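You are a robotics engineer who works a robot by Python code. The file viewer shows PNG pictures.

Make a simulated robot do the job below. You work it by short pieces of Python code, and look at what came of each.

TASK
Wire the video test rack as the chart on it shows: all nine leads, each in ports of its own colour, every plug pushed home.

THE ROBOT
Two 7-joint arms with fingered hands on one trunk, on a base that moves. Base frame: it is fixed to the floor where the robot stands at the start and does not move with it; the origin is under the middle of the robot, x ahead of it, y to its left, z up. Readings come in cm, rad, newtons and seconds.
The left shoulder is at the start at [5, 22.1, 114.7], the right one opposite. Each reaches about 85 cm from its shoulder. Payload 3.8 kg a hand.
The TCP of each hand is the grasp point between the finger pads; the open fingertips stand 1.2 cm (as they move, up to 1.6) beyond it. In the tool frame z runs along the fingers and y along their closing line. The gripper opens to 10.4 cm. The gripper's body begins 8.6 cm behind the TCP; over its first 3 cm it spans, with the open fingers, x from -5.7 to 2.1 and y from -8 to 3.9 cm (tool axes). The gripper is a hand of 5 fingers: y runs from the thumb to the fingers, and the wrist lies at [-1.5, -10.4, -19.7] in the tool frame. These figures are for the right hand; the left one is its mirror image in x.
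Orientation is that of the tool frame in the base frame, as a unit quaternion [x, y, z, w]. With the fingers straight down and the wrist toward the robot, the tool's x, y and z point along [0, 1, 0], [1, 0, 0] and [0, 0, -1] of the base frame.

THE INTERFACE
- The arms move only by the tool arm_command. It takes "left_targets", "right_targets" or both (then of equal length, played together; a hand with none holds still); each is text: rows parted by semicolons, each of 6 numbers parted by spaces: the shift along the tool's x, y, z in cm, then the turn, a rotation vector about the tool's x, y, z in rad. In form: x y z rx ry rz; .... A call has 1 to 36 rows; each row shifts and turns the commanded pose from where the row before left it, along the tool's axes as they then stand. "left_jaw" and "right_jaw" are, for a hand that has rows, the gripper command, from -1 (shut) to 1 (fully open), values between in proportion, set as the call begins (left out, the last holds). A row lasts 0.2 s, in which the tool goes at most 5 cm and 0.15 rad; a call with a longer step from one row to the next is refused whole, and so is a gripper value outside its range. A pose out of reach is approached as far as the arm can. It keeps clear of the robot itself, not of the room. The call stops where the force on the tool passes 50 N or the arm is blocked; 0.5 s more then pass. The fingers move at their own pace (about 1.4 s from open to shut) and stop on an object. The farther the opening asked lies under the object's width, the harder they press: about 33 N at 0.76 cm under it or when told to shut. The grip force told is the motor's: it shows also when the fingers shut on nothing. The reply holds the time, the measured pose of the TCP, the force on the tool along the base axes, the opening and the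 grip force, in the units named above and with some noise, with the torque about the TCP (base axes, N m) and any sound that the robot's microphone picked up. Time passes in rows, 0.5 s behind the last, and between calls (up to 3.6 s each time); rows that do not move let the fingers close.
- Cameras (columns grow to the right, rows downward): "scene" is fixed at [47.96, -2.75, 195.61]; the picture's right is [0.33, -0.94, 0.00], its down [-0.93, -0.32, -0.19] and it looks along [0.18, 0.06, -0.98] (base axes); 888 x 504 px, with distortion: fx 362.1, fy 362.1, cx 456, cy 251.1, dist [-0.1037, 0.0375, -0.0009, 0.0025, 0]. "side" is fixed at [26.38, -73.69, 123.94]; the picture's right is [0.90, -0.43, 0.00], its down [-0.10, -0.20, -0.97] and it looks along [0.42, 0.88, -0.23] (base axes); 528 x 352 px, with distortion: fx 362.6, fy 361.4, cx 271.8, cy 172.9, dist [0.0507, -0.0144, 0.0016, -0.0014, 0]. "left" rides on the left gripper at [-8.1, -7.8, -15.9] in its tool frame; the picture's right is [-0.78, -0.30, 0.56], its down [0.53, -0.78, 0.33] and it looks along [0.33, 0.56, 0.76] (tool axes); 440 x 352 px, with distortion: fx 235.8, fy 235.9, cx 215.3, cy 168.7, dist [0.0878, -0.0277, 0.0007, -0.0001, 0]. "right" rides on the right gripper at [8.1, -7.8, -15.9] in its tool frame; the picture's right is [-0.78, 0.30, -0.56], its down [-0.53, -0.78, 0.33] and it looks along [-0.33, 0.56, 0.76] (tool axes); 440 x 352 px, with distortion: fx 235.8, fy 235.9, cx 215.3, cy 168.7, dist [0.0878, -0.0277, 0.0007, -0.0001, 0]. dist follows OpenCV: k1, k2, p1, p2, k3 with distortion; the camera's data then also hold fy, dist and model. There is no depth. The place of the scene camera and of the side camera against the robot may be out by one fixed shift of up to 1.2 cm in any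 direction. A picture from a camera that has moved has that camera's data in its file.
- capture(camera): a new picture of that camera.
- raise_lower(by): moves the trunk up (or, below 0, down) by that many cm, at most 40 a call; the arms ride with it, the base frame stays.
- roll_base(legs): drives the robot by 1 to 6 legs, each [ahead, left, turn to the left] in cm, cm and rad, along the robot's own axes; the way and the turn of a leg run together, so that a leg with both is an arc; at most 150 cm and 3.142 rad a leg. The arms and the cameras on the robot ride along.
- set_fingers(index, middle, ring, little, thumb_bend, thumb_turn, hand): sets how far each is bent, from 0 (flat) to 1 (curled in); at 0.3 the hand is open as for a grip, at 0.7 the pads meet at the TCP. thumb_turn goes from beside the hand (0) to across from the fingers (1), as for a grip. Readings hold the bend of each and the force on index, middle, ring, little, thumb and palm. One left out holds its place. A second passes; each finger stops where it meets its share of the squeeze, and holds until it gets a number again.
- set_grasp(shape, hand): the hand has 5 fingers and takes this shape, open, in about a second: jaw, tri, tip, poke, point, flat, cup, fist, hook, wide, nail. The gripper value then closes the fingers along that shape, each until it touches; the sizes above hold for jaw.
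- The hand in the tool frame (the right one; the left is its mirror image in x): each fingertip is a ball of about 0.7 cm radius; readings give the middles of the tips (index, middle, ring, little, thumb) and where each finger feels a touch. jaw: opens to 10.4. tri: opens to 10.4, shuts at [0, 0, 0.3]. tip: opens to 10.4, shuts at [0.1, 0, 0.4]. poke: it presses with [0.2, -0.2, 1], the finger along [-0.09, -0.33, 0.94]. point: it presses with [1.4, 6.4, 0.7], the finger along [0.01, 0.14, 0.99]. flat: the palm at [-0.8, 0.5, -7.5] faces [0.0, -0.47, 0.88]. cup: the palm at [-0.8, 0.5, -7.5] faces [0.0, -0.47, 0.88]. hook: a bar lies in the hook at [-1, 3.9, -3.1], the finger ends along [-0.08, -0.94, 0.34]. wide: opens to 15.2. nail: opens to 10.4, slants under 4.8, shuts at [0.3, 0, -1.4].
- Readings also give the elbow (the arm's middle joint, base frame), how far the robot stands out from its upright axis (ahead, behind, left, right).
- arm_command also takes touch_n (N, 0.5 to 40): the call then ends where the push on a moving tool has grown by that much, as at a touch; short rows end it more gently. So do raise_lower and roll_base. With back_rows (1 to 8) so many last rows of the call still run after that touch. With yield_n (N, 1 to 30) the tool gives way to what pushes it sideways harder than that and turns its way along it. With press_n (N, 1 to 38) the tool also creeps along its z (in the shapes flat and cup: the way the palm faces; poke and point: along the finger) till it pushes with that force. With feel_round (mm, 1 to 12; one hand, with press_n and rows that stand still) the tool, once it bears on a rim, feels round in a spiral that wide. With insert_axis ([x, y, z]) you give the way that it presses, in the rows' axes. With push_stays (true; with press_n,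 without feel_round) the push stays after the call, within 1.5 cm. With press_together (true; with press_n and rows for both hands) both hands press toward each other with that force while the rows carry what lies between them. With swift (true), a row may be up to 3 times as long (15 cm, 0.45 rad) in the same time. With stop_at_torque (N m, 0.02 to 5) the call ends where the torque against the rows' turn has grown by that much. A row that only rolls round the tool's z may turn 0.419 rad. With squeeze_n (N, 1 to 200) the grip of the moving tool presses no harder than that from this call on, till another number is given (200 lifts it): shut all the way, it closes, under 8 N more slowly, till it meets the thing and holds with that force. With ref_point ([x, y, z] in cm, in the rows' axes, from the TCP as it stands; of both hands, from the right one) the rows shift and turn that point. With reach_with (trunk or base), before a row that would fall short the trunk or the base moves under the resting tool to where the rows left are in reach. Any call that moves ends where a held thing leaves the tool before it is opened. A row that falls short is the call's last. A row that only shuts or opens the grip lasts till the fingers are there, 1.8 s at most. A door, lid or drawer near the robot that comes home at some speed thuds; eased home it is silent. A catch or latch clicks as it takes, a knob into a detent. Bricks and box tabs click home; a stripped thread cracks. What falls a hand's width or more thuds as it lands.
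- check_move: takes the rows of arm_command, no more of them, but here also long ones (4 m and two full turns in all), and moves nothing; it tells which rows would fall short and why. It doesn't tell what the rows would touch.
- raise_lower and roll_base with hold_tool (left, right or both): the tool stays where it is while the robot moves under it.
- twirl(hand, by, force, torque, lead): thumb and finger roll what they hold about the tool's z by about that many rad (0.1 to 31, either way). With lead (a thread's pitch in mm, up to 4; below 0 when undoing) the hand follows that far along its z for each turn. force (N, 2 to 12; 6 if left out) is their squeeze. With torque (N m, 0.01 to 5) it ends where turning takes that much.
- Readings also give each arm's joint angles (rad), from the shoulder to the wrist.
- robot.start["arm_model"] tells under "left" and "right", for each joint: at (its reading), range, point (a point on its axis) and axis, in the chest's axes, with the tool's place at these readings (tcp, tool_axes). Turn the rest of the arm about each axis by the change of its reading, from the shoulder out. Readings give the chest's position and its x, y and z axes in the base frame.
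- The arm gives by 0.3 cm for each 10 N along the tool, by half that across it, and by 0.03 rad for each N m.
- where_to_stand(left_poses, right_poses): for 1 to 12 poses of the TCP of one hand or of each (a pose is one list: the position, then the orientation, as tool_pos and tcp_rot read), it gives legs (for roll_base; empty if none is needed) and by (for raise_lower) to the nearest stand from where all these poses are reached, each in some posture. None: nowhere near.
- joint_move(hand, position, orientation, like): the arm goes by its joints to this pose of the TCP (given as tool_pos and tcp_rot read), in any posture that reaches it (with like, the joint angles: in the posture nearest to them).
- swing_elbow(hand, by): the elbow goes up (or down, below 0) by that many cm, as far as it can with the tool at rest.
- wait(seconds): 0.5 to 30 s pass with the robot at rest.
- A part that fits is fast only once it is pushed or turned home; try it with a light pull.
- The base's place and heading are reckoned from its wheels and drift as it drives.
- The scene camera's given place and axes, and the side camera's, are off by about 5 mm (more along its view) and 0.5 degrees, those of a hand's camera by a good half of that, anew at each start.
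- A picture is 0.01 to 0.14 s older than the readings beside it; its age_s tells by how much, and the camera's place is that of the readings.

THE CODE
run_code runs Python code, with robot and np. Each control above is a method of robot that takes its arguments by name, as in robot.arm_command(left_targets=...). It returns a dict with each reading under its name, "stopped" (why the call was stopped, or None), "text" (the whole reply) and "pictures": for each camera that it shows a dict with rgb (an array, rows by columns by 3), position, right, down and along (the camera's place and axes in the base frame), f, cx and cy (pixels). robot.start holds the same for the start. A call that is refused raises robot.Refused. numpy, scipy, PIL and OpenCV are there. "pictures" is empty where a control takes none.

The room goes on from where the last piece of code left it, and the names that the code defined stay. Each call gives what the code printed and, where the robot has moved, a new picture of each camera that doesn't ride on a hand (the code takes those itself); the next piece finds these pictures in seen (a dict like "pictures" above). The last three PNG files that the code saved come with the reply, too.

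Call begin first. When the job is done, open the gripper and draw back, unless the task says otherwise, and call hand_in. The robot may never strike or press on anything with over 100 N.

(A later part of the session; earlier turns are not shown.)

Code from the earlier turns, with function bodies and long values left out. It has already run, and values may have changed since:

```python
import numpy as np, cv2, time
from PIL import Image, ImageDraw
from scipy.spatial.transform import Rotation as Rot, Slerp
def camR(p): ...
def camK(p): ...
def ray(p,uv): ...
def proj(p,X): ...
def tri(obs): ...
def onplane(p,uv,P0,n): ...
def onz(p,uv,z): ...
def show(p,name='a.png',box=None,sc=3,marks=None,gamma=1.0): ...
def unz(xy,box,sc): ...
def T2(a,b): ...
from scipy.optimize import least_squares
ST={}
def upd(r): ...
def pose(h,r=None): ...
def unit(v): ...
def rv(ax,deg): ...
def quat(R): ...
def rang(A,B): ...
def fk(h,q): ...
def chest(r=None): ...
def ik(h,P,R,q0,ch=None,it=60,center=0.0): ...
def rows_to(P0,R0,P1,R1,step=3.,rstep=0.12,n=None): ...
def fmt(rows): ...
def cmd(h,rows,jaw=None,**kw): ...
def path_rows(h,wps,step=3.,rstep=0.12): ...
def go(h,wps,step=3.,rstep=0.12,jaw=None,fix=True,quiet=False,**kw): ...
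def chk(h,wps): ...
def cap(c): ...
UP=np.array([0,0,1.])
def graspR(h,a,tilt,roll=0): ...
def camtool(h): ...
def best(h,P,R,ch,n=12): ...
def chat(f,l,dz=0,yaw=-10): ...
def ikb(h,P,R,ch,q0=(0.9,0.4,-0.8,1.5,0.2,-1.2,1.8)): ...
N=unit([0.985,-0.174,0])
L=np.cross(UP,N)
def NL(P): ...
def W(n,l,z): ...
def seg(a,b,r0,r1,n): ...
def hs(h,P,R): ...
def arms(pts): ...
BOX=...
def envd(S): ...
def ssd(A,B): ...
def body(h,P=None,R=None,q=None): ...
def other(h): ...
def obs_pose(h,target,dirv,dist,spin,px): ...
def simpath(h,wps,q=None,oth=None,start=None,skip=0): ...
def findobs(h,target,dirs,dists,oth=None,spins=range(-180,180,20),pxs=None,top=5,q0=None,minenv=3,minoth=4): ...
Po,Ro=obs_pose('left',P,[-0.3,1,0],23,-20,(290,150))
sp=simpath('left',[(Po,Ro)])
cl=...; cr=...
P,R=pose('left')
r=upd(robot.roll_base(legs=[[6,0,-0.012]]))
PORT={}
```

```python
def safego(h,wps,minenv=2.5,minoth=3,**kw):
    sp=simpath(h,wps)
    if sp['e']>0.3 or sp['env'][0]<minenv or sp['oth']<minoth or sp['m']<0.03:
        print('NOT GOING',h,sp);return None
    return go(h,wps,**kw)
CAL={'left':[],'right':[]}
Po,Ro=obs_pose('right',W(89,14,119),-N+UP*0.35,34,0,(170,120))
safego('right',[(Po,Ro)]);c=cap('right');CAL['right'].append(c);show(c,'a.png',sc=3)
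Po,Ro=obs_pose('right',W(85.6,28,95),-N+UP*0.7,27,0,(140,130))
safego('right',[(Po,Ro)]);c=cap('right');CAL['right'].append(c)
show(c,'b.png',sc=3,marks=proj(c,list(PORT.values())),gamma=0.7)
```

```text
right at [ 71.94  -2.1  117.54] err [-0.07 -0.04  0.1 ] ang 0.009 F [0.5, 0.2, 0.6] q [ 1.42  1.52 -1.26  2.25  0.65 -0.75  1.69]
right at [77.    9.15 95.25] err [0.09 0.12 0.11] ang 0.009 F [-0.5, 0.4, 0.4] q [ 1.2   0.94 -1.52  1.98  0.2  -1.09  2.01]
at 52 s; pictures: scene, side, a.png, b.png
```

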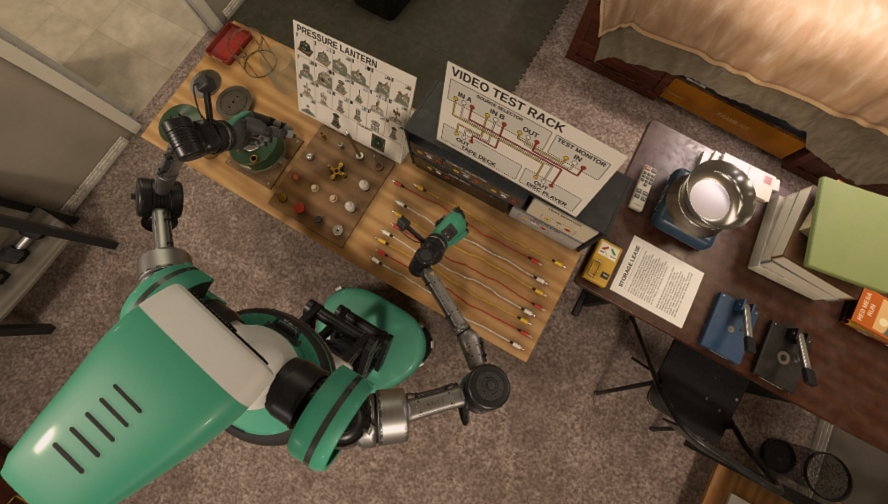

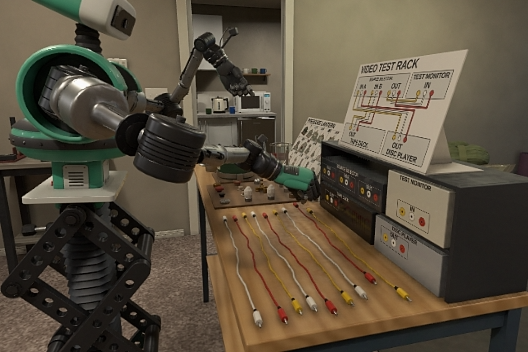

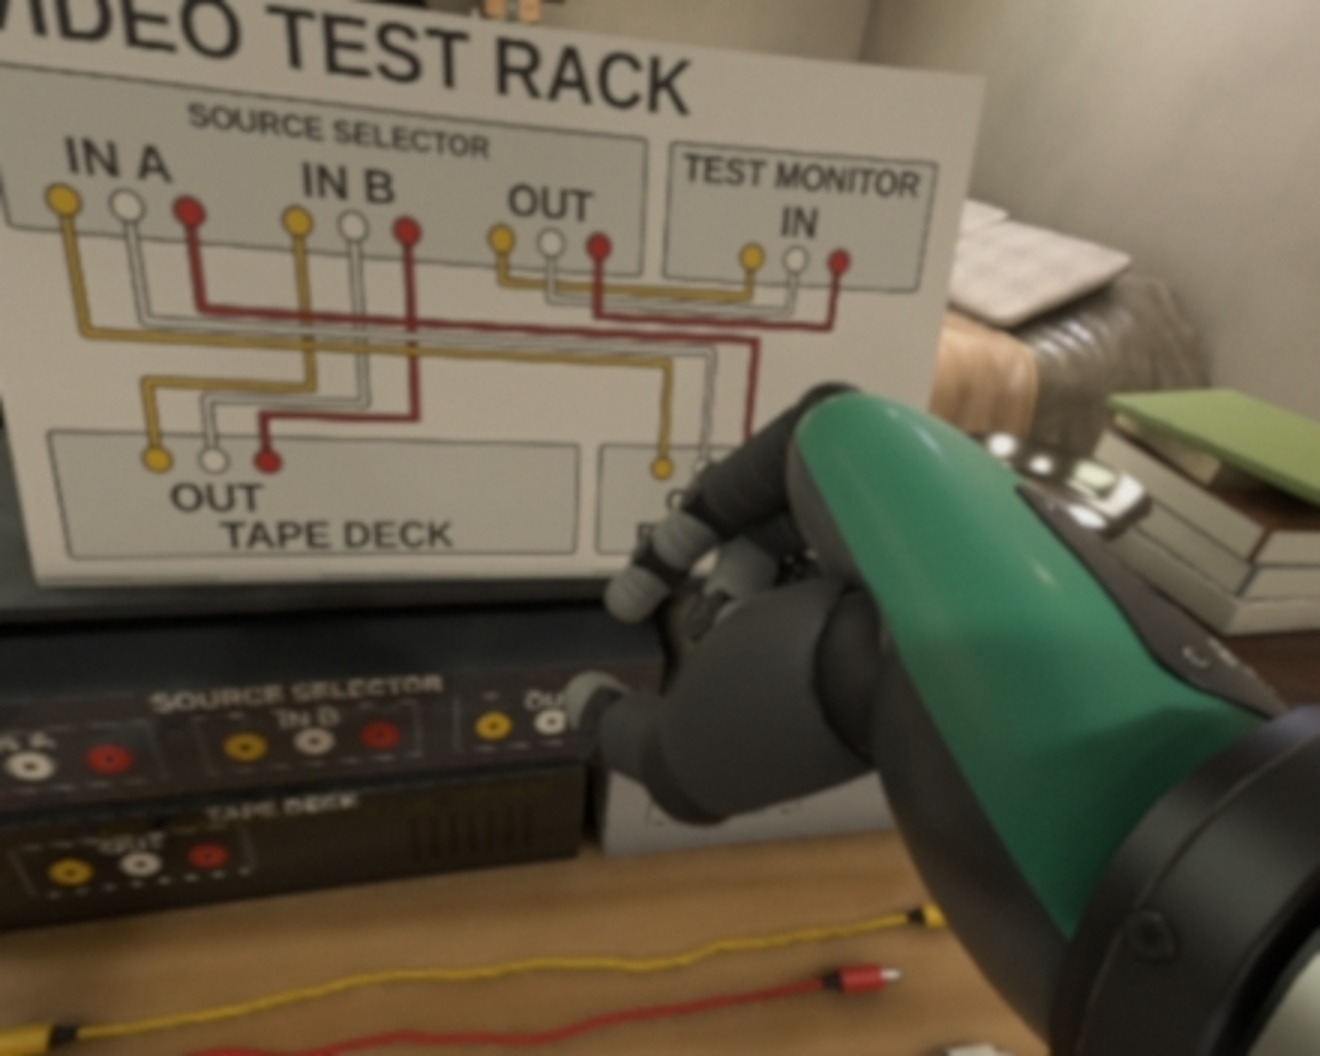

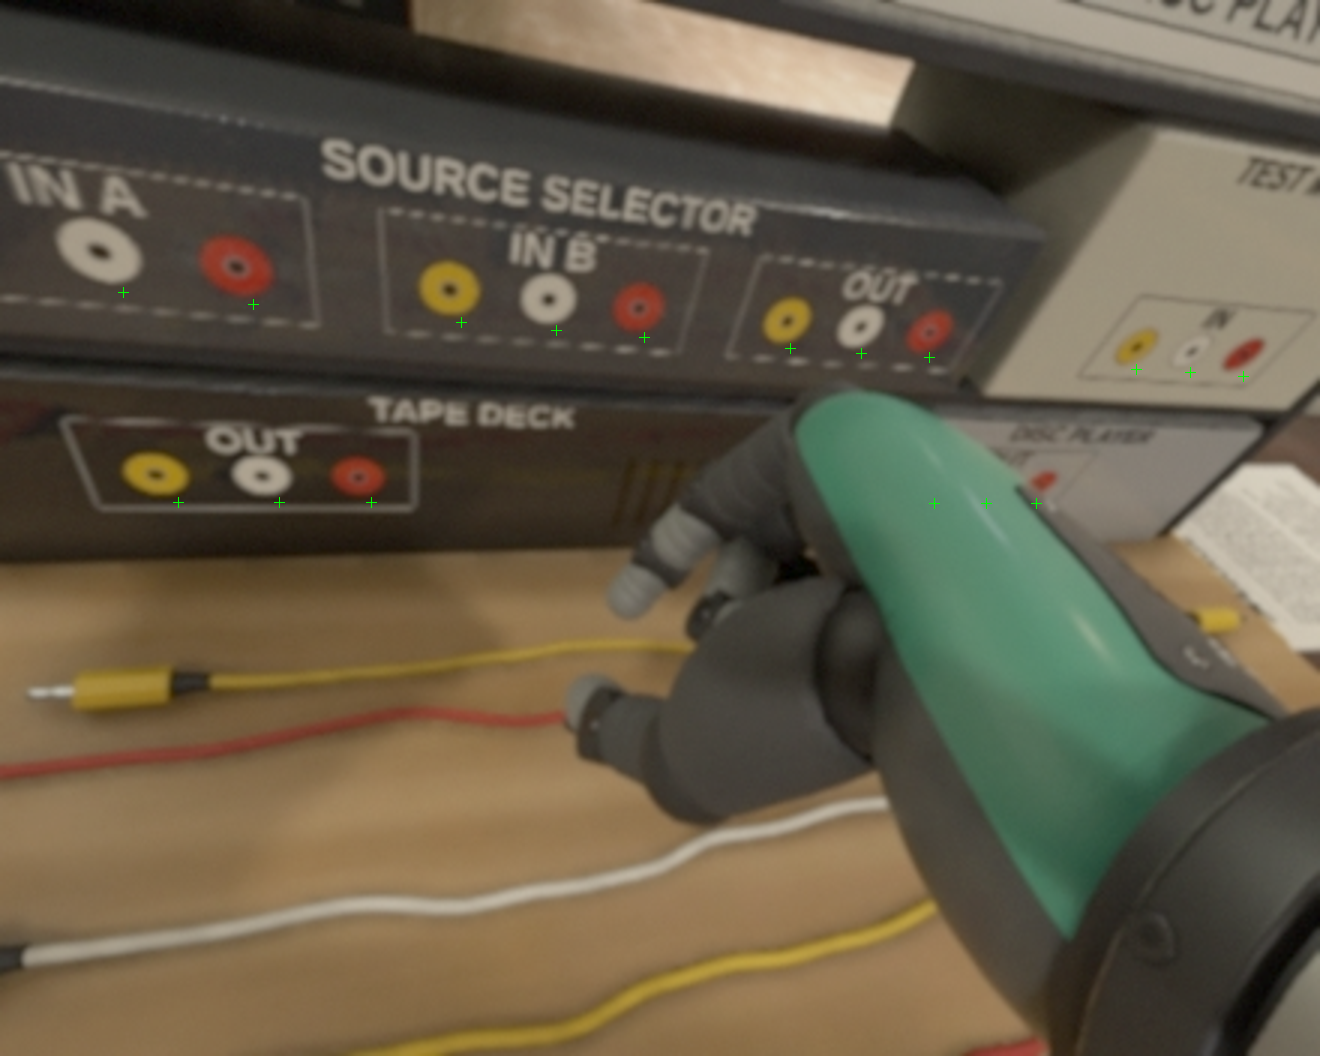

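```python
def collect(h,n,seed,tl=(15,36),dl=(-0.7,0.7)):
    rng=np.random.default_rng(seed);k=0;tries=0
    while k<n and tries<400:
        tries+=1
        tg=W(85.6,rng.uniform(*tl),rng.uniform(92,99));dv=-N+UP*rng.uniform(0.2,1.8)+L*rng.uniform(*dl)
        px=(rng.uniform(110,190),rng.uniform(90,170))
        if h=='left': px=(430-px[0],px[1])
        Po,Ro=obs_pose(h,tg,dv,rng.uniform(20,34),rng.uniform(-130,130),px)
        if envd(hs(h,Po,Ro))[0]<5: continue
        if rang(Ro,pose(h)[1])<0.6: continue
        sp=simpath(h,[(Po,Ro)])
        if sp['e']>0.1 or sp['env'][0]<4.5 or sp['oth']<6 or sp['m']<0.2: continue
        r=go(h,[(Po,Ro)],quiet=True,fix=False)
        if r['stopped']: break
        upd(robot.wait(seconds=0.5))
        CAL[h].append(cap(h));k+=1
    print(h,k,tries)
t0=time.time()
collect('right',14,1)
print(time.time()-t0)
def sheet(ims,name,cols=4,sc=1):
    ims=[Image.fromarray(i) if isinstance(i,np.ndarray) else i for i in ims]
    w,h=ims[0].size;w=int(w*sc);h=int(h*sc)
    S=Image.new('RGB',(w*min(cols,len(ims)),h*((len(ims)+cols-1)//cols)))
    for i,m in enumerate(ims): S.paste(m.resize((w,h)),(w*(i%cols),h*(i//cols)))
    S.save(name)
sheet([c['rgb'] for c in CAL['right']],'a.png',4,0.65)
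```

```text
right 14 82
36.99644494056702
at 92 s; pictures: scene, side, a.png
```

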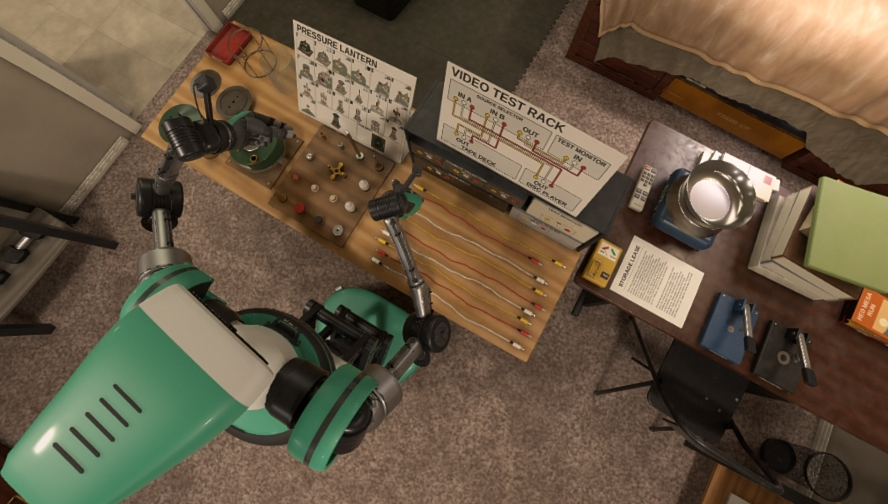

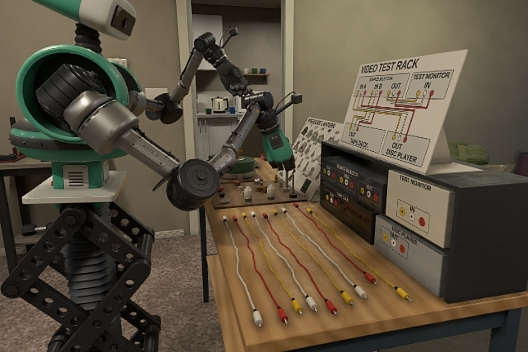

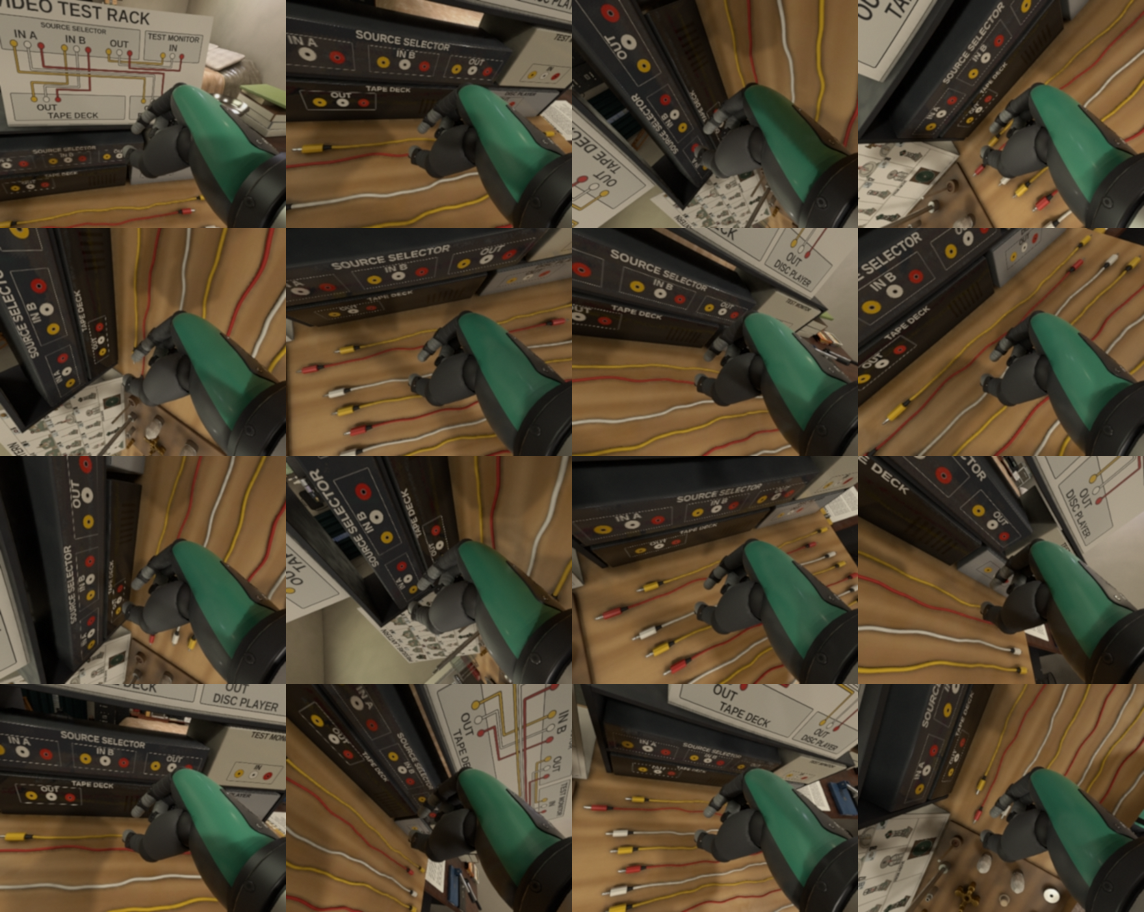

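```python
def parkpose(h,l=None):
    bl=NL(np.r_[ST['robot x, y, heading'][:2],0])[1];s=-1 if h=='right' else 1
    return W(60,bl+s*28,114),graspR(h,N*0.8-s*L*0.6,45,20)
safego('right',[parkpose('right')])
safego('left',[(W(66,55,116),None)])
collect('left',14,2,tl=(18,38),dl=(-0.4,1.0))
sheet([c['rgb'] for c in CAL['left']],'a.png',4,0.65)
```

```text
right at [ 60.67  -1.5  113.98] err [ 0.   -0.01 -0.02] ang 0.006 F [0.2, -1.1, 0.0] q [ 0.15  0.9   0.38  2.44  0.99 -1.71  1.83]
left at [ 74.51  42.69 116.07] err [-0.05  0.01  0.07] ang 0.002 F [-0.1, 0.4, 0.3] q [ 0.97  0.99 -0.56  2.26  1.01 -1.71  2.45]
left 14 131
at 153 s; pictures: scene, side, a.png
```

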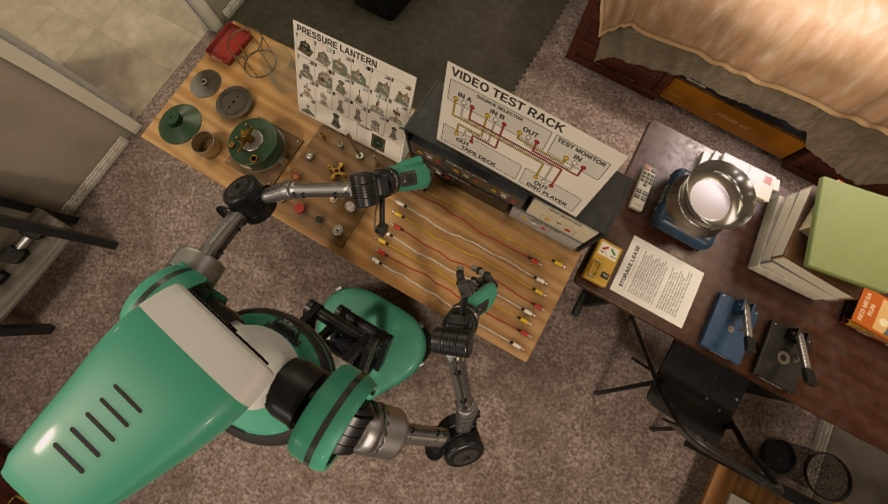

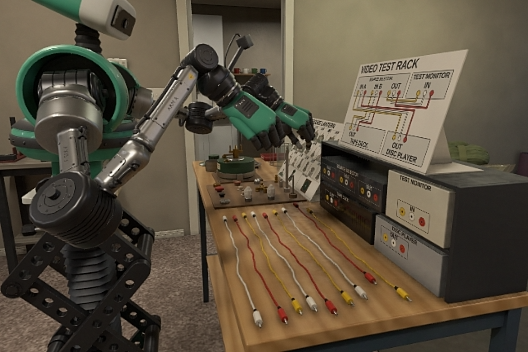

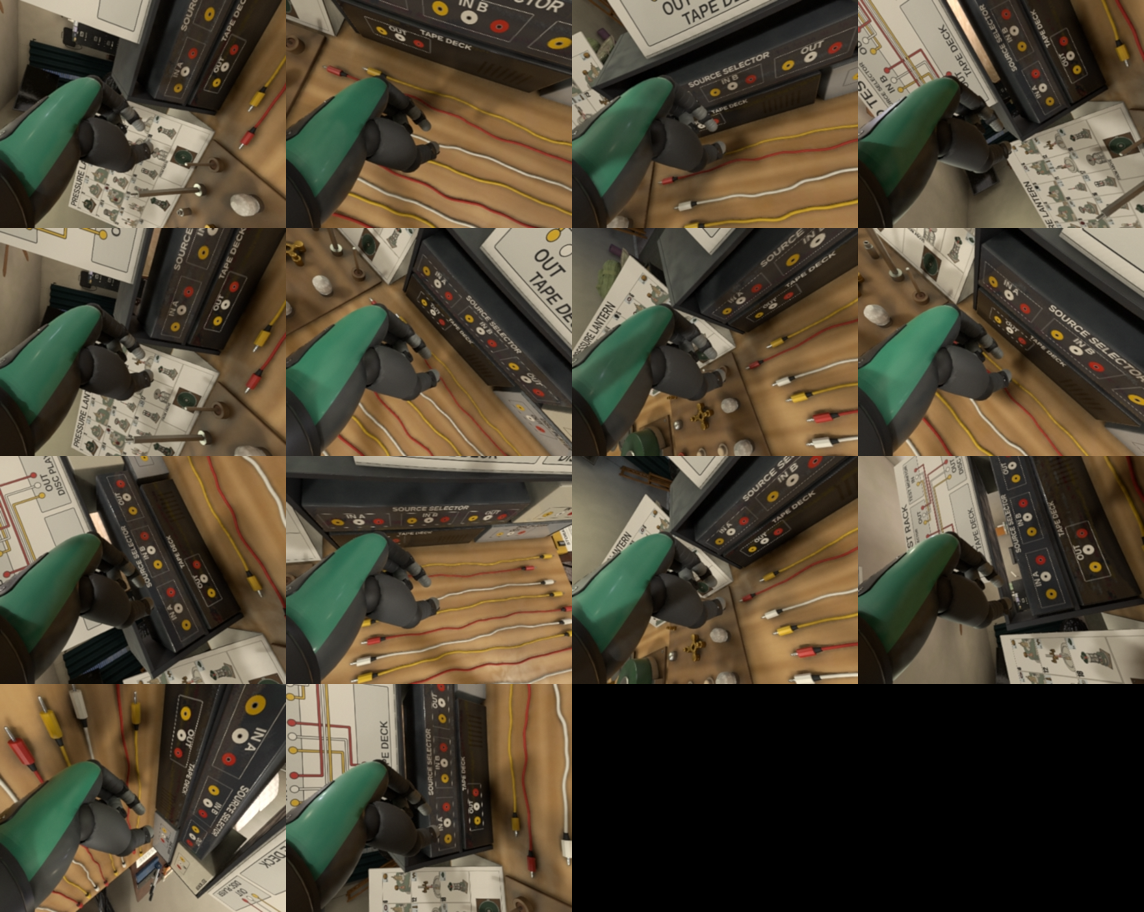

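```python
lib3 = r'''
HMASK={}
_m=np.zeros((352,440),np.uint8)
cv2.fillPoly(_m,[np.array([(196,196),(222,165),(268,125),(296,125),(345,158),(400,215),(440,225),(440,352),(345,352),(290,262),(232,280),(186,252),(184,225)])],1)
HMASK['right']=_m;HMASK['left']=np.roll(_m[:,::-1],-4,1).copy();HMASK['left'][:,-6:]=0
def rect(p,C,e1,e2,w,h,res=0.05):
    a=np.arange(-round(w/res),round(w/res)+1)*res;b=np.arange(-round(h/res),round(h/res)+1)*res
    X=C+a[None,:,None]*e1+b[:,None,None]*e2
    c=(X.reshape(-1,3)-p['position'])@camR(p).T
    x=c[:,0]/c[:,2];y=c[:,1]/c[:,2];r2=x*x+y*y;k1,k2,p1,p2,k3=p['dist']
    f=1+k1*r2+k2*r2*r2
    u=p['f']*(x*f+2*p1*x*y+p2*(r2+2*x*x))+p['cx'];v=p['fy']*(y*f+p1*(r2+2*y*y)+2*p2*x*y)+p['cy']
    bad=(c[:,2]<1)|(r2>2.6);u[bad]=-50
    return cv2.remap(p['rgb'],u.reshape(X.shape[:2]).astype(np.float32),v.reshape(X.shape[:2]).astype(np.float32),cv2.INTER_CUBIC)
_g=np.arange(-22,23)*0.05;_r=np.hypot(_g[None],_g[:,None])
RT=cv2.GaussianBlur(((_r<0.85)&(_r>0.22)).astype(np.float32),(0,0),1.8)
def feat(im,c):
    f=im.astype(np.float32)
    if c=='R': return f[...,0]-f[...,1]
    if c=='Y': return (f[...,0]+f[...,1])/2-f[...,2]
    return f.min(2)
def detport(p,k,h=None,rad=1.5,C=None):
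    C=PORT[k] if C is None else C
    cc=camR(p)@(C-p['position'])
    if cc[2]<3 or np.hypot(cc[0],cc[1])/cc[2]>1.3: return None
    if abs(unit(C-p['position'])@N)<0.25: return None
    im=rect(p,C,-L,-UP,rad+1.1,rad+1.1)
    m=cv2.matchTemplate(feat(im,k[1]),RT,cv2.TM_CCOEFF_NORMED)
    j,i=np.unravel_index(m.argmax(),m.shape)
    if not(0<i<m.shape[1]-1 and 0<j<m.shape[0]-1): return None
    di=0.5*(m[j,i-1]-m[j,i+1])/(m[j,i-1]-2*m[j,i]+m[j,i+1]);dj=0.5*(m[j-1,i]-m[j+1,i])/(m[j-1,i]-2*m[j,i]+m[j+1,i])
    X=C-L*(i+di-(m.shape[1]-1)/2)*.05-UP*(j+dj-(m.shape[0]-1)/2)*.05
    ring=proj(p,[X+0.95*(np.cos(t)*L+np.sin(t)*UP) for t in np.arange(8)*np.pi/4])
    H,Wd=p['rgb'].shape[:2]
    if ring.min()<1 or ring[:,0].max()>Wd-2 or ring[:,1].max()>H-2: return None
    if h in HMASK and HMASK[h][ring[:,1].astype(int),ring[:,0].astype(int)].any(): return None
    return proj(p,X),float(m[j,i]),X
def corr(p,x):
    """camera record with a mount correction x=(shift in camera axes, turn in camera axes)"""
    R=camR(p);q=dict(p);q['position']=p['position']+R.T@x[:3];R2=Rot.from_rotvec(x[3:6]).as_matrix()@R
    q['right'],q['down'],q['along']=R2;return q
'''
open('/workdir/lib3.py','w').write(lib3); exec(lib3)
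for k in PORT: PORT[k]=PORT[k]+UP*0.5
keys=list(PORT)
CX={'left':np.zeros(6),'right':np.zeros(6)}
def detall(rad,th):
    D=[]
    for h in CAL:
        for i,p in enumerate(CAL[h]):
            pc=corr(p,CX[h])
            for k in keys:
                d=detport(pc,k,h,rad)
                if d and d[1]>th: D.append((h,i,k,d[0],d[1]))
    return D
def BA(D,perview=False):
    views=[(h,i) for h in CAL for i in range(len(CAL[h]))]
    grp={v:[d for d in D if (d[0],d[1])==v] for v in views}
    P0=np.array([PORT[k] for k in keys])
    def res(x):
        cx={'left':x[:6],'right':x[6:12]};Pp=x[12:12+54].reshape(-1,3);out=[]
        for n,v in enumerate(views):
            g=grp[v]
            if not g: continue
            pc=corr(CAL[v[0]][v[1]],cx[v[0]]+(x[66+6*n:72+6*n] if perview else 0))
            out.append((proj(pc,Pp[[keys.index(d[2]) for d in g]])-np.array([d[3] for d in g])).ravel()/(0.25 if perview else 1))
        out.append((Pp-P0).ravel()*0.05)
        if perview: out.append((x[66:].reshape(-1,6)/[.05,.05,.05,.0015,.0015,.0015]).ravel())
        return np.concatenate(out)
    x0=np.r_[CX['left'],CX['right'],P0.ravel(),np.zeros(6*len(views) if perview else 0)]
    s=least_squares(res,x0,loss='soft_l1',x_scale='jac',max_nfev=15)
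    r=res(s.x)[:2*len(D)]*(0.25 if perview else 1)
    print(len(D),'rms',r.std(),'med',np.median(np.abs(r)))
    return s.x
for rad,th in((1.7,0.8),(0.6,0.8)):
    D=detall(rad,th);x=BA(D)
    CX['left']=x[:6];CX['right']=x[6:12]
    for k,pp in zip(keys,x[12:66].reshape(-1,3)):
        if sum(d[2]==k for d in D)>2: PORT[k]=pp
    print({h:(CX[h][:3],np.degrees(CX[h][3:])) for h in CX})
x=BA(D,True)
print('left',x[:3],np.degrees(x[3:6]),'right',x[6:9],np.degrees(x[9:12]))
print('per view sd',x[66:].reshape(-1,6).std(0)*[1,1,1,57,57,57])
for k,pp in zip(keys,x[12:66].reshape(-1,3)): print(k,NL(PORT[k]),NL(pp),sum(d[2]==k for d in D))
```

```text
269 rms 0.5398056528515864 med 0.3531721397910559
{'left': (array([0.07, 0.24, 0.42]), array([ 0.48, -0.07,  0.03])), 'right': (array([ 0.54, -0.09, -0.1 ]), array([ 0.17, -0.14,  0.2 ]))}
282 rms 0.5491622999846745 med 0.35329864897788354
{'left': (array([0.08, 0.25, 0.44]), array([ 0.44, -0.06,  0.02])), 'right': (array([ 0.54, -0.09, -0.09]), array([ 0.17, -0.14,  0.15]))}
282 rms 0.05950755334010068 med 0.03433561407150876
left [0.03 0.26 0.42] [ 0.43 -0.12 -0.04] right [ 0.42 -0.11 -0.15] [ 0.22 -0.37  0.14]
per view sd [0.04 0.04 0.04 0.05 0.04 0.03]
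AY [85.44 38.98 99.1 ] [85.45 38.98 99.12] 17
AW [85.47 35.76 99.1 ] [85.46 35.78 99.12] 23
AR [85.48 32.57 99.11] [85.48 32.59 99.13] 24
BY [85.48 26.68 99.14] [85.5  26.69 99.14] 28
BW [85.48 23.49 99.13] [85.51 23.49 99.13] 26
BR [85.51 20.3  99.13] [85.54 20.29 99.14] 25
OY [85.54 14.39 99.16] [85.56 14.39 99.15] 17
OW [85.54 11.2  99.14] [85.57 11.19 99.14] 15
OR [85.57  8.   99.14] [85.59  7.99 99.16] 11
MY [85.61 -2.73 99.12] [85.64 -2.82 99.16] 6
MW [85.6  -6.05 98.35] [85.6  -6.05 98.35] 0
MR [85.71 -9.19 99.08] [85.7  -9.27 99.14] 4
TY [85.49 36.17 90.89] [85.47 36.18 90.92] 22
TW [85.49 32.98 90.9 ] [85.48 32.98 90.92] 24
TR [85.5  29.78 90.92] [85.5  29.78 90.93] 26
DY [85.56  2.81 91.04] [85.62  2.67 90.95] 6
DW [85.55 -0.35 91.03] [85.6  -0.49 90.97] 4
DR [85.59 -3.55 91.04] [85.65 -3.72 90.97] 4
at 153 s; pictures: none, as the robot has not moved
```

```python
CX['left']=x[:6].copy();CX['right']=x[6:12].copy()
PV={v:x[66+6*n:72+6*n] for n,v in enumerate([(h,i) for h in CAL for i in range(len(CAL[h]))])}
Pp=x[12:66].reshape(-1,3).copy();Pp[keys.index('MW')]=(Pp[keys.index('MY')]+Pp[keys.index('MR')])/2
d=Pp[keys.index('AY')]-Pp[keys.index('MR')];L=unit([d[0],d[1],0]);N=np.cross(L,UP);O=np.zeros(3)
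def NL(P): P=np.array(P,float)-O; return np.stack([P@N,P@L,P[...,2]],-1)
def W(n,l,z): return O+N*n+L*l+UP*z
PORT=dict(zip(keys,Pp));PN={k:NL(PORT[k]) for k in keys};print(N,PN)
BOX=[(nm,a,b,(c[0],c[1]+1.3)) for nm,a,b,c in BOX]
def cap(c):
    p=robot.capture(camera=c)['pictures'][c]
    if c in('left','right'):
        p=corr(p,CX[c]);p['tool']=pose(c);p['h']=c
    return p
def cv_(h,i): return corr(CAL[h][i],CX[h]+PV[(h,i)])
ims=[]
for h,i in (('right',1),('right',5),('right',14),('left',6),('left',10),('left',12)):
    im=rect(cv_(h,i),W(79.5,36.5,86.45),-L,-N,5,2,0.02)
    ims.append(im)
sheet(ims,'a.png',2,1)
```

```text
[ 0.99 -0.17  0.  ] {'AY': array([85.65, 38.55, 99.12]), 'AW': array([85.64, 35.35, 99.12]), 'AR': array([85.64, 32.16, 99.13]), 'BY': array([85.64, 26.26, 99.14]), 'BW': array([85.63, 23.06, 99.13]), 'BR': array([85.64, 19.86, 99.14]), 'OY': array([85.63, 13.96, 99.15]), 'OW': array([85.62, 10.76, 99.14]), 'OR': array([85.63,  7.56, 99.16]), 'MY': array([85.62, -3.25, 99.16]), 'MW': array([85.64, -6.48, 99.15]), 'MR': array([85.65, -9.71, 99.14]), 'TY': array([85.65, 35.75, 90.92]), 'TW': array([85.64, 32.55, 90.92]), 'TR': array([85.65, 29.35, 90.93]), 'DY': array([85.64,  2.24, 90.95]), 'DW': array([85.6 , -0.92, 90.97]), 'DR': array([85.63, -4.15, 90.97])}
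at 153 s; pictures: a.png
```

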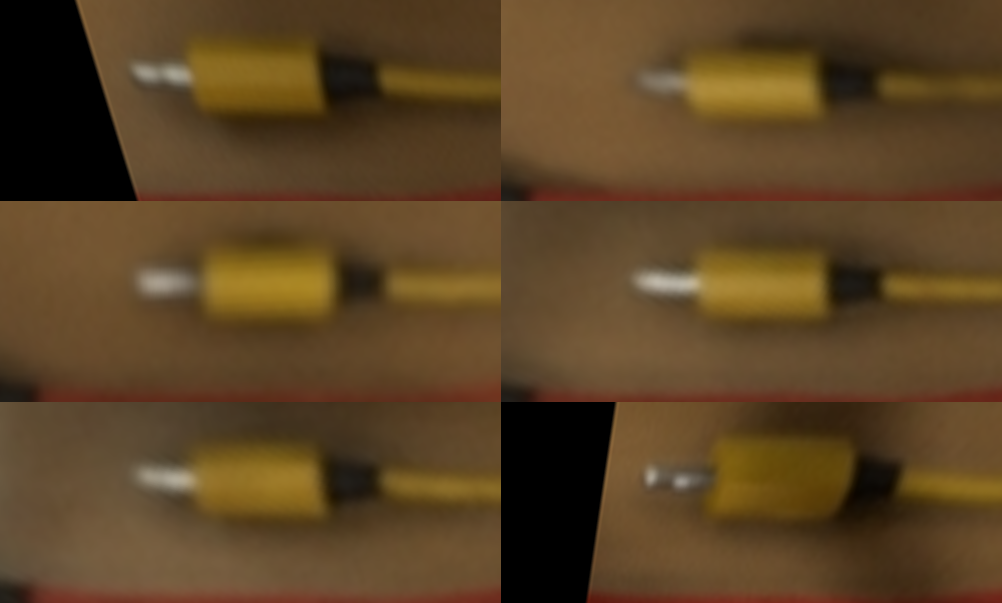

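```python
lib4 = r'''
DIM=dict(hl=1.28,rb=0.64,lp=1.3,rp=0.17,lr=1.1)
BLUR={'left':0.75,'right':1.05,'side':0.7,'scene':0.7}
_th=np.arange(16)*np.pi/8
def fproj(p,X):
    c=(np.asarray(X,float)-p['position'])@np.array([p['right'],p['down'],p['along']]).T
    x=c[...,0]/c[...,2];y=c[...,1]/c[...,2];r2=x*x+y*y;k1,k2,p1,p2,k3=p['dist'];f=1+k1*r2+k2*r2*r2
    return np.stack([p['f']*(x*f+2*p1*x*y+p2*(r2+2*x*x))+p['cx'],p['fy']*(y*f+p1*(r2+2*y*y)+2*p2*x*y)+p['cy']],-1)
def perp(a):
    e=unit(np.cross(a,UP if abs(a[2])<.9 else N));return e,np.cross(a,e)
def parts(D=None):
    D=D or DIM;hl=D['hl']
    return [(hl,hl+D['lp'],D['rp'],D['rp']),(-hl,hl,D['rb'],D['rb']),(-hl-D['lr'],-hl,.29,.42),(-hl-D['lr']-.7,-hl-D['lr'],.2,.2)]
def hulls(p,C,a,D=None):
    e1,e2=perp(a);ring=np.cos(_th)[:,None]*e1+np.sin(_th)[:,None]*e2
    return [cv2.convexHull(fproj(p,np.vstack([C+a*s0+ring*r0,C+a*s1+ring*r1])).astype(np.float32))[:,0] for s0,s1,r0,r1 in parts(D)]
def rend(p,C,a,box,D=None,ss=6):
    H=hulls(p,C,a,D);w,h=box[2]-box[0],box[3]-box[1]
    yy,xx=np.mgrid[box[1]:box[3],box[0]:box[2]];G=np.stack([xx,yy],-1).reshape(-1,2).astype(np.float32)
    sg=BLUR.get(p.get('h'),0.8);cov=[]
    from scipy.special import ndtr
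    for hh in H:
        e=np.roll(hh,-1,0)-hh;ln=np.linalg.norm(e,axis=1);ok=ln>1e-3;nn=np.c_[e[ok,1],-e[ok,0]]/ln[ok,None];off=(nn*hh[ok]).sum(1)
        if (nn@hh.mean(0)-off).max()>0: nn=-nn;off=-off
        sd=(G@nn.T-off).max(1)
        cov.append(np.clip(0.5-sd,0,1).reshape(h,w))
    order=[0,1,2,3] if a@(p['position']-C)>0 else [3,2,1,0]
    left=np.ones((h,w));M=[None]*4
    for i in order: M[i]=cov[i]*left;left=left*(1-cov[i])
    c0=fproj(p,C);ax=unit(fproj(p,C+a)-c0);rpx=DIM['rb']*p['f']/np.linalg.norm(C-p['position'])
    u=(((G-c0)@np.array([-ax[1],ax[0]]))/rpx).reshape(h,w);v=(((G-c0)@ax)/rpx/3).reshape(h,w)
    B=[M[0],M[1],M[1]*u,M[1]*u*u,M[2],M[3],left,left*u/2,left*v,left*v*v]
    return np.stack([cv2.GaussianBlur(b,(0,0),sg) for b in B],-1),1-left
def occl(p,S,box):
    m=np.zeros((box[3]-box[1],box[2]-box[0]),np.uint8)
    for s in S:
        d=np.linalg.norm(s[:3]-p['position']);uv=fproj(p,s[:3])
        if (s[:3]-p['position'])@p['along']<2: continue
        cv2.circle(m,(int(round((uv[0]-box[0])*8)),int(round((uv[1]-box[1])*8))),int(s[3]*p['f']/d*8),1,-1,8,3)
    return m>0
def fitplug(views,C,a,mode='full',occ=None,prior=None,rounds=3,dims=False,verbose=False):
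    """views: camera records. mode 'table': height and pitch stay. prior(C,a)-> residuals"""
    C=np.array(C,float);a=unit(a);D=dict(DIM)
    for it in range(rounds):
        e1,e2=perp(a);pre=[]
        for j,p in enumerate(views):
            pts=np.vstack(hulls(p,C,a,D));Hh,Ww=p['rgb'].shape[:2]
            box=[max(0,int(pts[:,0].min())-8),max(0,int(pts[:,1].min())-8),min(Ww,int(pts[:,0].max())+9),min(Hh,int(pts[:,1].max())+9)]
            if box[2]-box[0]<8 or box[3]-box[1]<8: continue
            B,al=rend(p,C,a,box,D);k=(9,7,5,5,5)[it] if rounds>1 else 7
            m=cv2.dilate((al>0.2).astype(np.uint8),cv2.getStructuringElement(cv2.MORPH_ELLIPSE,(k,k)))>0
            if occ is not None and occ[j] is not None: m&=~occl(p,occ[j],box)
            elif p.get('h') in HMASK: m&=HMASK[p['h']][box[1]:box[3],box[0]:box[2]]==0
            if m.sum()<30: continue
            I=p['rgb'][box[1]:box[3],box[0]:box[2]][m].astype(float)
            I=np.c_[I.mean(1)*.7,(I[:,0]-I[:,1])*1.2,((I[:,0]+I[:,1])/2-I[:,2])*1.2]
            pre.append((p,box,m,I))
        def unpack(x):
            if mode=='table': c=C+np.r_[x[0],x[1],0];aa=rv(UP,np.degrees(x[2]/2))@a;k=3
            else: c=C+x[:3];aa=unit(a+e1*x[3]/2+e2*x[4]/2);k=5
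            d=dict(D)
            if dims:
                for i,n in enumerate(('hl','rb','lp','lr')): d[n]=D[n]+x[k+i]
            return c,aa,d
        def res(x):
            c,aa,d=unpack(x);out=[]
            for p,box,m,I in pre:
                A=rend(p,c,aa,box,d)[0][m];w=np.linalg.solve(A.T@A+1e-2*np.eye(A.shape[1]),A.T@I)
                r=(I-A@w)/10;out.append((r/(1+(r*r).sum(1,keepdims=True))**.25).ravel())
            if prior: out.append(prior(c,aa))
            return np.concatenate(out)
        n=(3 if mode=='table' else 5)+(4 if dims else 0)
        def jac(x):
            return np.stack([(res(x+np.eye(n)[i]*.02)-res(x-np.eye(n)[i]*.02))/.04 for i in range(n)],1)
        s=least_squares(res,np.zeros(n),jac,max_nfev=10,xtol=1e-3,ftol=1e-4,x_scale=0.3)
        C,a,D=unpack(s.x)
        if verbose: print(NL(C),s.cost/len(s.fun),D if dims else '')
    return C,a,float(s.cost/len(s.fun))
def drawplug(p,C,a,half=36,sc=6,extra=None,gamma=0.7,line=True):
    c=fproj(p,C);box=(int(c[0]-half),int(c[1]-half),int(c[0]-half)+2*half,int(c[1]-half)+2*half)
    im=show(p,None,box,sc,marks=None if extra is None else fproj(p,np.array(extra)),gamma=gamma);d=ImageDraw.Draw(im)
    if line:
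        for hh in hulls(p,C,a)[:3]:
            q=(hh-box[:2]+.5)*sc;d.line([tuple(v) for v in np.vstack([q,q[:1]])],fill=(0,255,255))
    return im
def adir(a): return np.array([np.degrees(np.arctan2(a@L,a@N)),np.degrees(np.arcsin(a[2]))])
'''
open('/workdir/lib4.py','w').write(lib4); exec(lib4)
def cv_(h,i): p=corr(CAL[h][i],CX[h]+PV[(h,i)]);p['h']=h;return p
V=[cv_(*v) for v in (('right',1),('right',5),('right',14),('left',6),('left',10),('left',12))]
t0=time.time()
C,a,e=fitplug(V,W(79.8,36.3,86.45),L,dims=True,verbose=True);print(adir(a),time.time()-t0)
sheet([drawplug(p,C,a,30,5) for p in V],'a.png',3)
V=[cv_(*v) for v in (('right',5),('right',14),('right',10),('left',6),('left',10),('left',2))]
C,a,e=fitplug(V,W(77.7,43.3,86.45),L,dims=True,verbose=True);print(adir(a),time.time()-t0)
sheet([drawplug(p,C,a,30,5) for p in V],'b.png',3)
```

```text
[79.76 36.15 86.72] 0.06919938184281053 {'hl': np.float64(1.2136331262390423), 'rb': np.float64(0.6232200231345084), 'lp': np.float64(1.29194391060778), 'rp': 0.17, 'lr': np.float64(1.1845669533297478)}
[79.76 36.15 86.72] 0.07458202787824347 {'hl': np.float64(1.2118038407155485), 'rb': np.float64(0.6341361627847274), 'lp': np.float64(1.285729564658489), 'rp': 0.17, 'lr': np.float64(1.1856223504376018)}
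[79.76 36.15 86.72] 0.07461185630998218 {'hl': np.float64(1.211729545614652), 'rb': np.float64(0.6339135566480144), 'lp': np.float64(1.2825530548694715), 'rp': 0.17, 'lr': np.float64(1.1858396389321986)}
[89.17  0.7 ] 5.110669851303101
[77.49 43.04 86.7 ] 0.06308004498601419 {'hl': np.float64(1.2060695659431062), 'rb': np.float64(0.6411337398116819), 'lp': np.float64(1.2490238803094216), 'rp': 0.17, 'lr': np.float64(1.1794569437704778)}
[77.48 43.04 86.72] 0.06097886524280648 {'hl': np.float64(1.2071886763827653), 'rb': np.float64(0.6257194525367795), 'lp': np.float64(1.2317087720193103), 'rp': 0.17, 'lr': np.float64(1.179047853541166)}
[77.47 43.04 86.73] 0.06045527637476536 {'hl': np.float64(1.2085501022047638), 'rb': np.float64(0.6150203862860691), 'lp': np.float64(1.2240116207023926), 'rp': 0.17, 'lr': np.float64(1.1769132378841525)}
[89.11  1.59] 10.371503353118896
at 153 s; pictures: a.png, b.png
```

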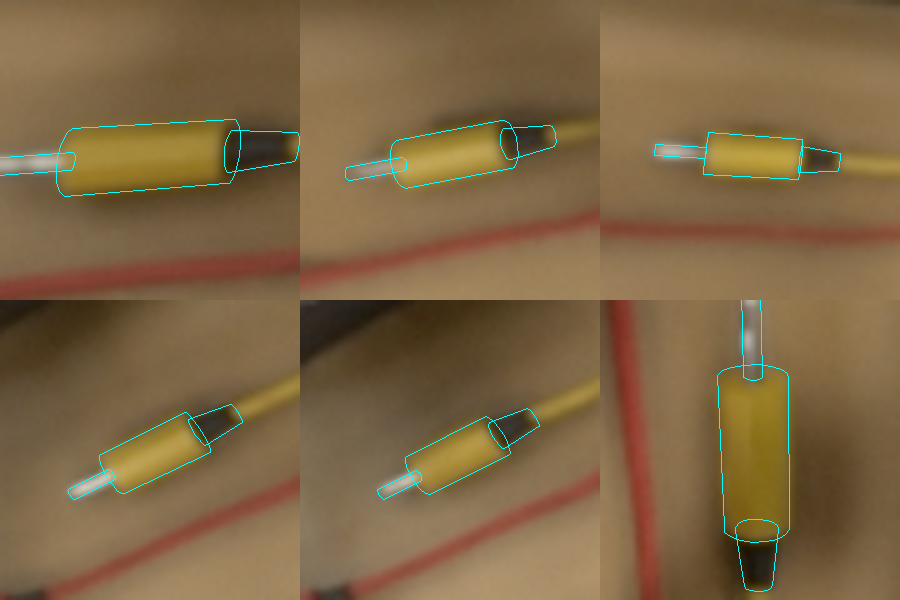

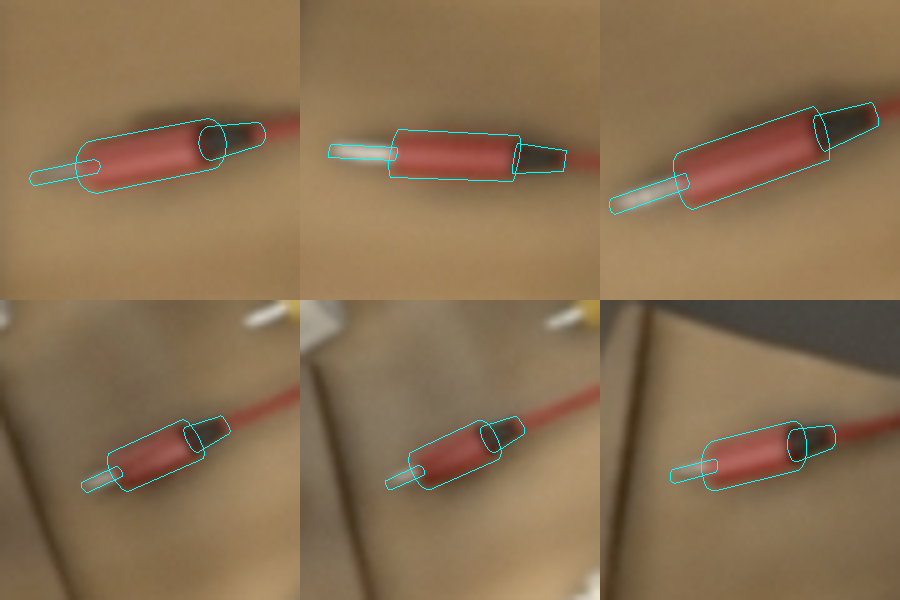

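```python
DIM.update(hl=1.21,rb=0.62,lp=1.26,lr=1.18);ZT=86.1;ZP=86.72
safego('left',[(W(64,58,116),graspR('left',N*.8-L*.6,45,20))])
safego('right',[(W(68,28,108),graspR('right',N,45,0))])
P,R=pose('right')
o=findobs('left',P-N*1.5,[L,L+UP*.1],[21,24],top=4,q0=ST['left_joint angles'])
for oo in o:
    if safego('left',[(oo['P'],oo['R'])]): break
cl=cap('left')
im=rect(cl,P+L*0,N,-UP,10,7,0.02)
im=Image.fromarray((255*(im/255.)**0.7).astype(np.uint8));d=ImageDraw.Draw(im)
for k in range(-10,11): d.line([500+k*50,0,500+k*50,700],fill=(0,200,0) if k==0 else (90,120,90))
for k in range(-7,8): d.line([0,350+k*50,1000,350+k*50],fill=(0,200,0) if k==0 else (90,120,90))
im.save('a.png');print(ST['right_fingertips'])
```

```text
left at [ 72.97  46.41 115.84] err [ 0.09  0.06 -0.16] ang 0.004 F [-0.1, 1.0, -0.3] q [ 0.61  0.86 -0.13  2.37  0.87 -1.81  2.02]
NOT GOING right {'e': 10.33, 'm': 0.0, 'env': (15.9, 'tall', 8), 'oth': 14.7, 'q': array([ 1.56,  0.41, -1.58,  1.95,  0.69, -2.01,  3.  ])}
{'s': 10.998136147838272, 'm': 0.52, 'env': (7.9, 'parts', 41), 'oth': 7.0, 'dv': array([0.17, 0.99, 0.  ]), 'di': 24, 'sp': -120, 'px': (290, 150), 'P': array([ 53.37,   5.66, 111.56]), 'q': array([ 0.35,  0.12, -0.8 ,  1.98,  1.13, -0.79,  1.99])}
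{'s': 10.938556671088726, 'm': 0.49, 'env': (8.2, 'parts', 42), 'oth': 6.9, 'dv': array([0.17, 0.99, 0.1 ]), 'di': 24, 'sp': -120, 'px': (290, 150), 'P': array([ 53.41,   5.87, 112.16]), 'q': array([ 0.38,  0.09, -0.78,  2.02,  1.02, -0.93,  2.11])}
{'s': 10.78360923738751, 'm': 0.58, 'env': (6.7, 'parts', 42), 'oth': 6.9, 'dv': array([0.17, 0.99, 0.1 ]), 'di': 24, 'sp': -100, 'px': (290, 150), 'P': array([ 54.67,   5.88, 109.99]), 'q': array([ 0.46,  0.19, -0.84,  1.93,  1.15, -0.75,  1.7 ])}
{'s': 10.731584532165819, 'm': 0.71, 'env': (7.1, 'lantern', 45), 'oth': 6.5, 'dv': array([0.17, 0.99, 0.  ]), 'di': 24, 'sp': -40, 'px': (290, 150), 'P': array([ 61.27,   4.31, 106.87]), 'q': array([ 1.38,  0.31, -1.8 ,  1.49,  0.83,  0.45,  1.76])}
left at [ 53.51   5.64 111.5 ] err [ 0.14 -0.02 -0.06] ang 0.003 F [-0.7, 0.0, 0.9] q [ 0.47  0.22 -0.9   1.98  1.18 -0.67  2.06]
[[0.08, 1.62, 0.41], [-0.91, -0.23, -4.69], [-2.49, -0.71, -5.52], [-3.75, -0.85, -6.22], [-0.08, -1.7, 0.31]]
at 162 s; pictures: scene, side, a.png
```

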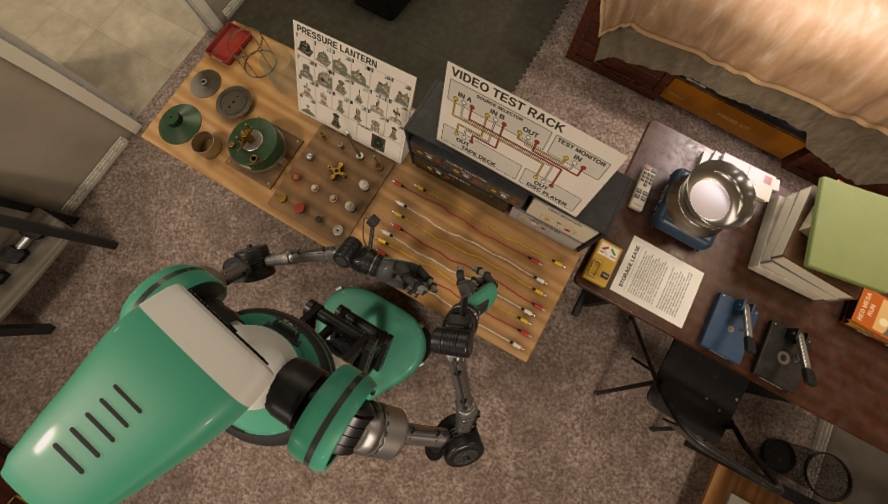

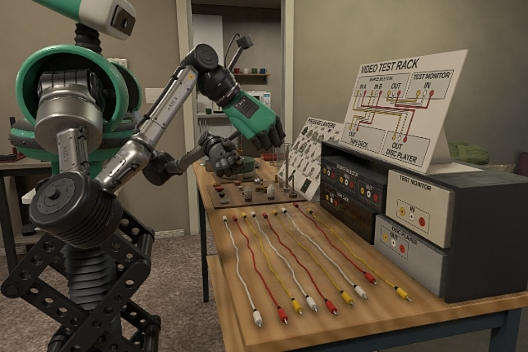

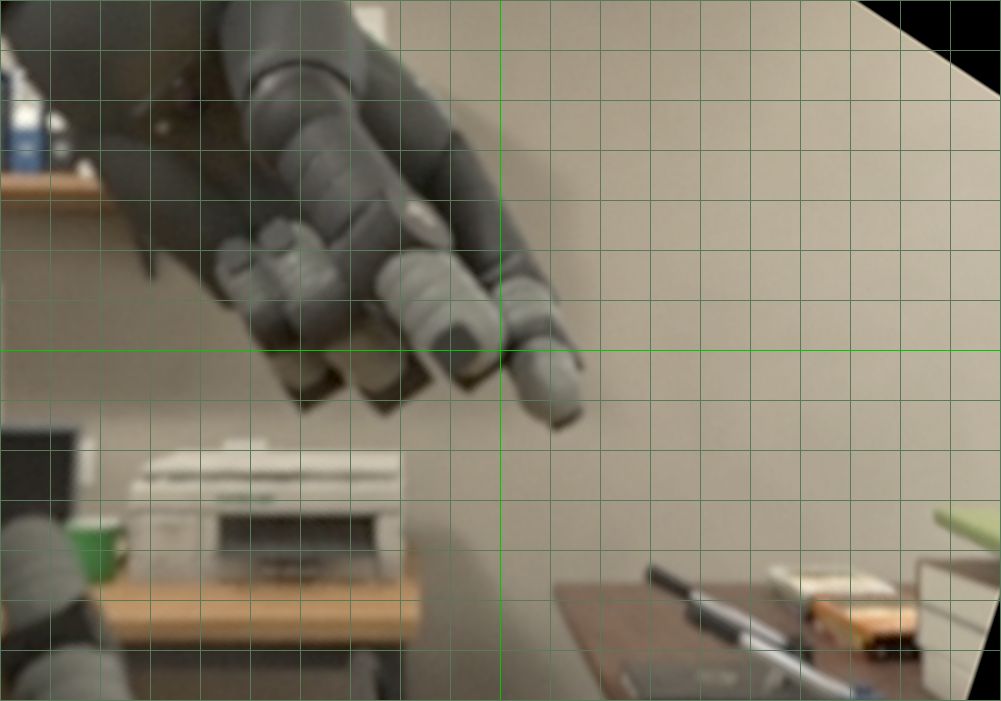

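```python
def intool(p,PR):
    P,R=PR;q=dict(p);q['position']=R.T@(p['position']-P)
    for k in('right','down','along'): q[k]=R.T@p[k]
    return q
P,R=pose('right')
HV=[intool(cl,(P,R))]
ims=[]
for yaw,til,ro in ((5,45,5),(75,45,5)):
    if safego('right',[(P+UP*(0 if yaw<50 else 0),graspR('right',rv(UP,yaw)@N,til,ro))],minoth=2.5):
        upd(robot.wait(seconds=.5));c=intool(cap('left'),pose('right'));HV.append(c)
def gridim(c,C,e1,e2,w,h,res=0.02,g=0.7):
    im=rect(c,np.array(C,float),np.array(e1,float),np.array(e2,float),w,h,res)
    im=Image.fromarray((255*(im/255.)**g).astype(np.uint8));d=ImageDraw.Draw(im)
    for k in range(-w,w+1): d.line([(w+k)/res,0,(w+k)/res,2*h/res],fill=(0,200,0) if k==0 else (90,120,90))
    for k in range(-h,h+1): d.line([0,(h+k)/res,2*w/res,(h+k)/res],fill=(0,200,0) if k==0 else (90,120,90))
    return im
for c in HV: print(c['position'])
gridim(HV[1],[0,2.5,0],[1,0,0],[0,0,1],8,7).save('a.png')
gridim(HV[-1],[0,0,0],[0,1,0],[0,0,1],8,7).save('b.png')
```

```text
NOT GOING right {'e': 3.3, 'm': 0.0, 'env': (24.1, 'chart0', 0), 'oth': 4.8, 'q': array([ 0.91,  1.21, -0.67,  2.51,  0.64, -2.01,  2.62])}
right at [ 60.7   -1.56 114.  ] err [0.05 0.04 0.03] ang 0.010 F [0.7, 0.0, 0.1] q [ 0.09  0.82  0.5   2.24  1.33 -1.48  0.94]
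[  4.27 -18.71  13.76]
[15.05 -7.71 16.39]
at 165 s; pictures: scene, side, a.png, b.png
```

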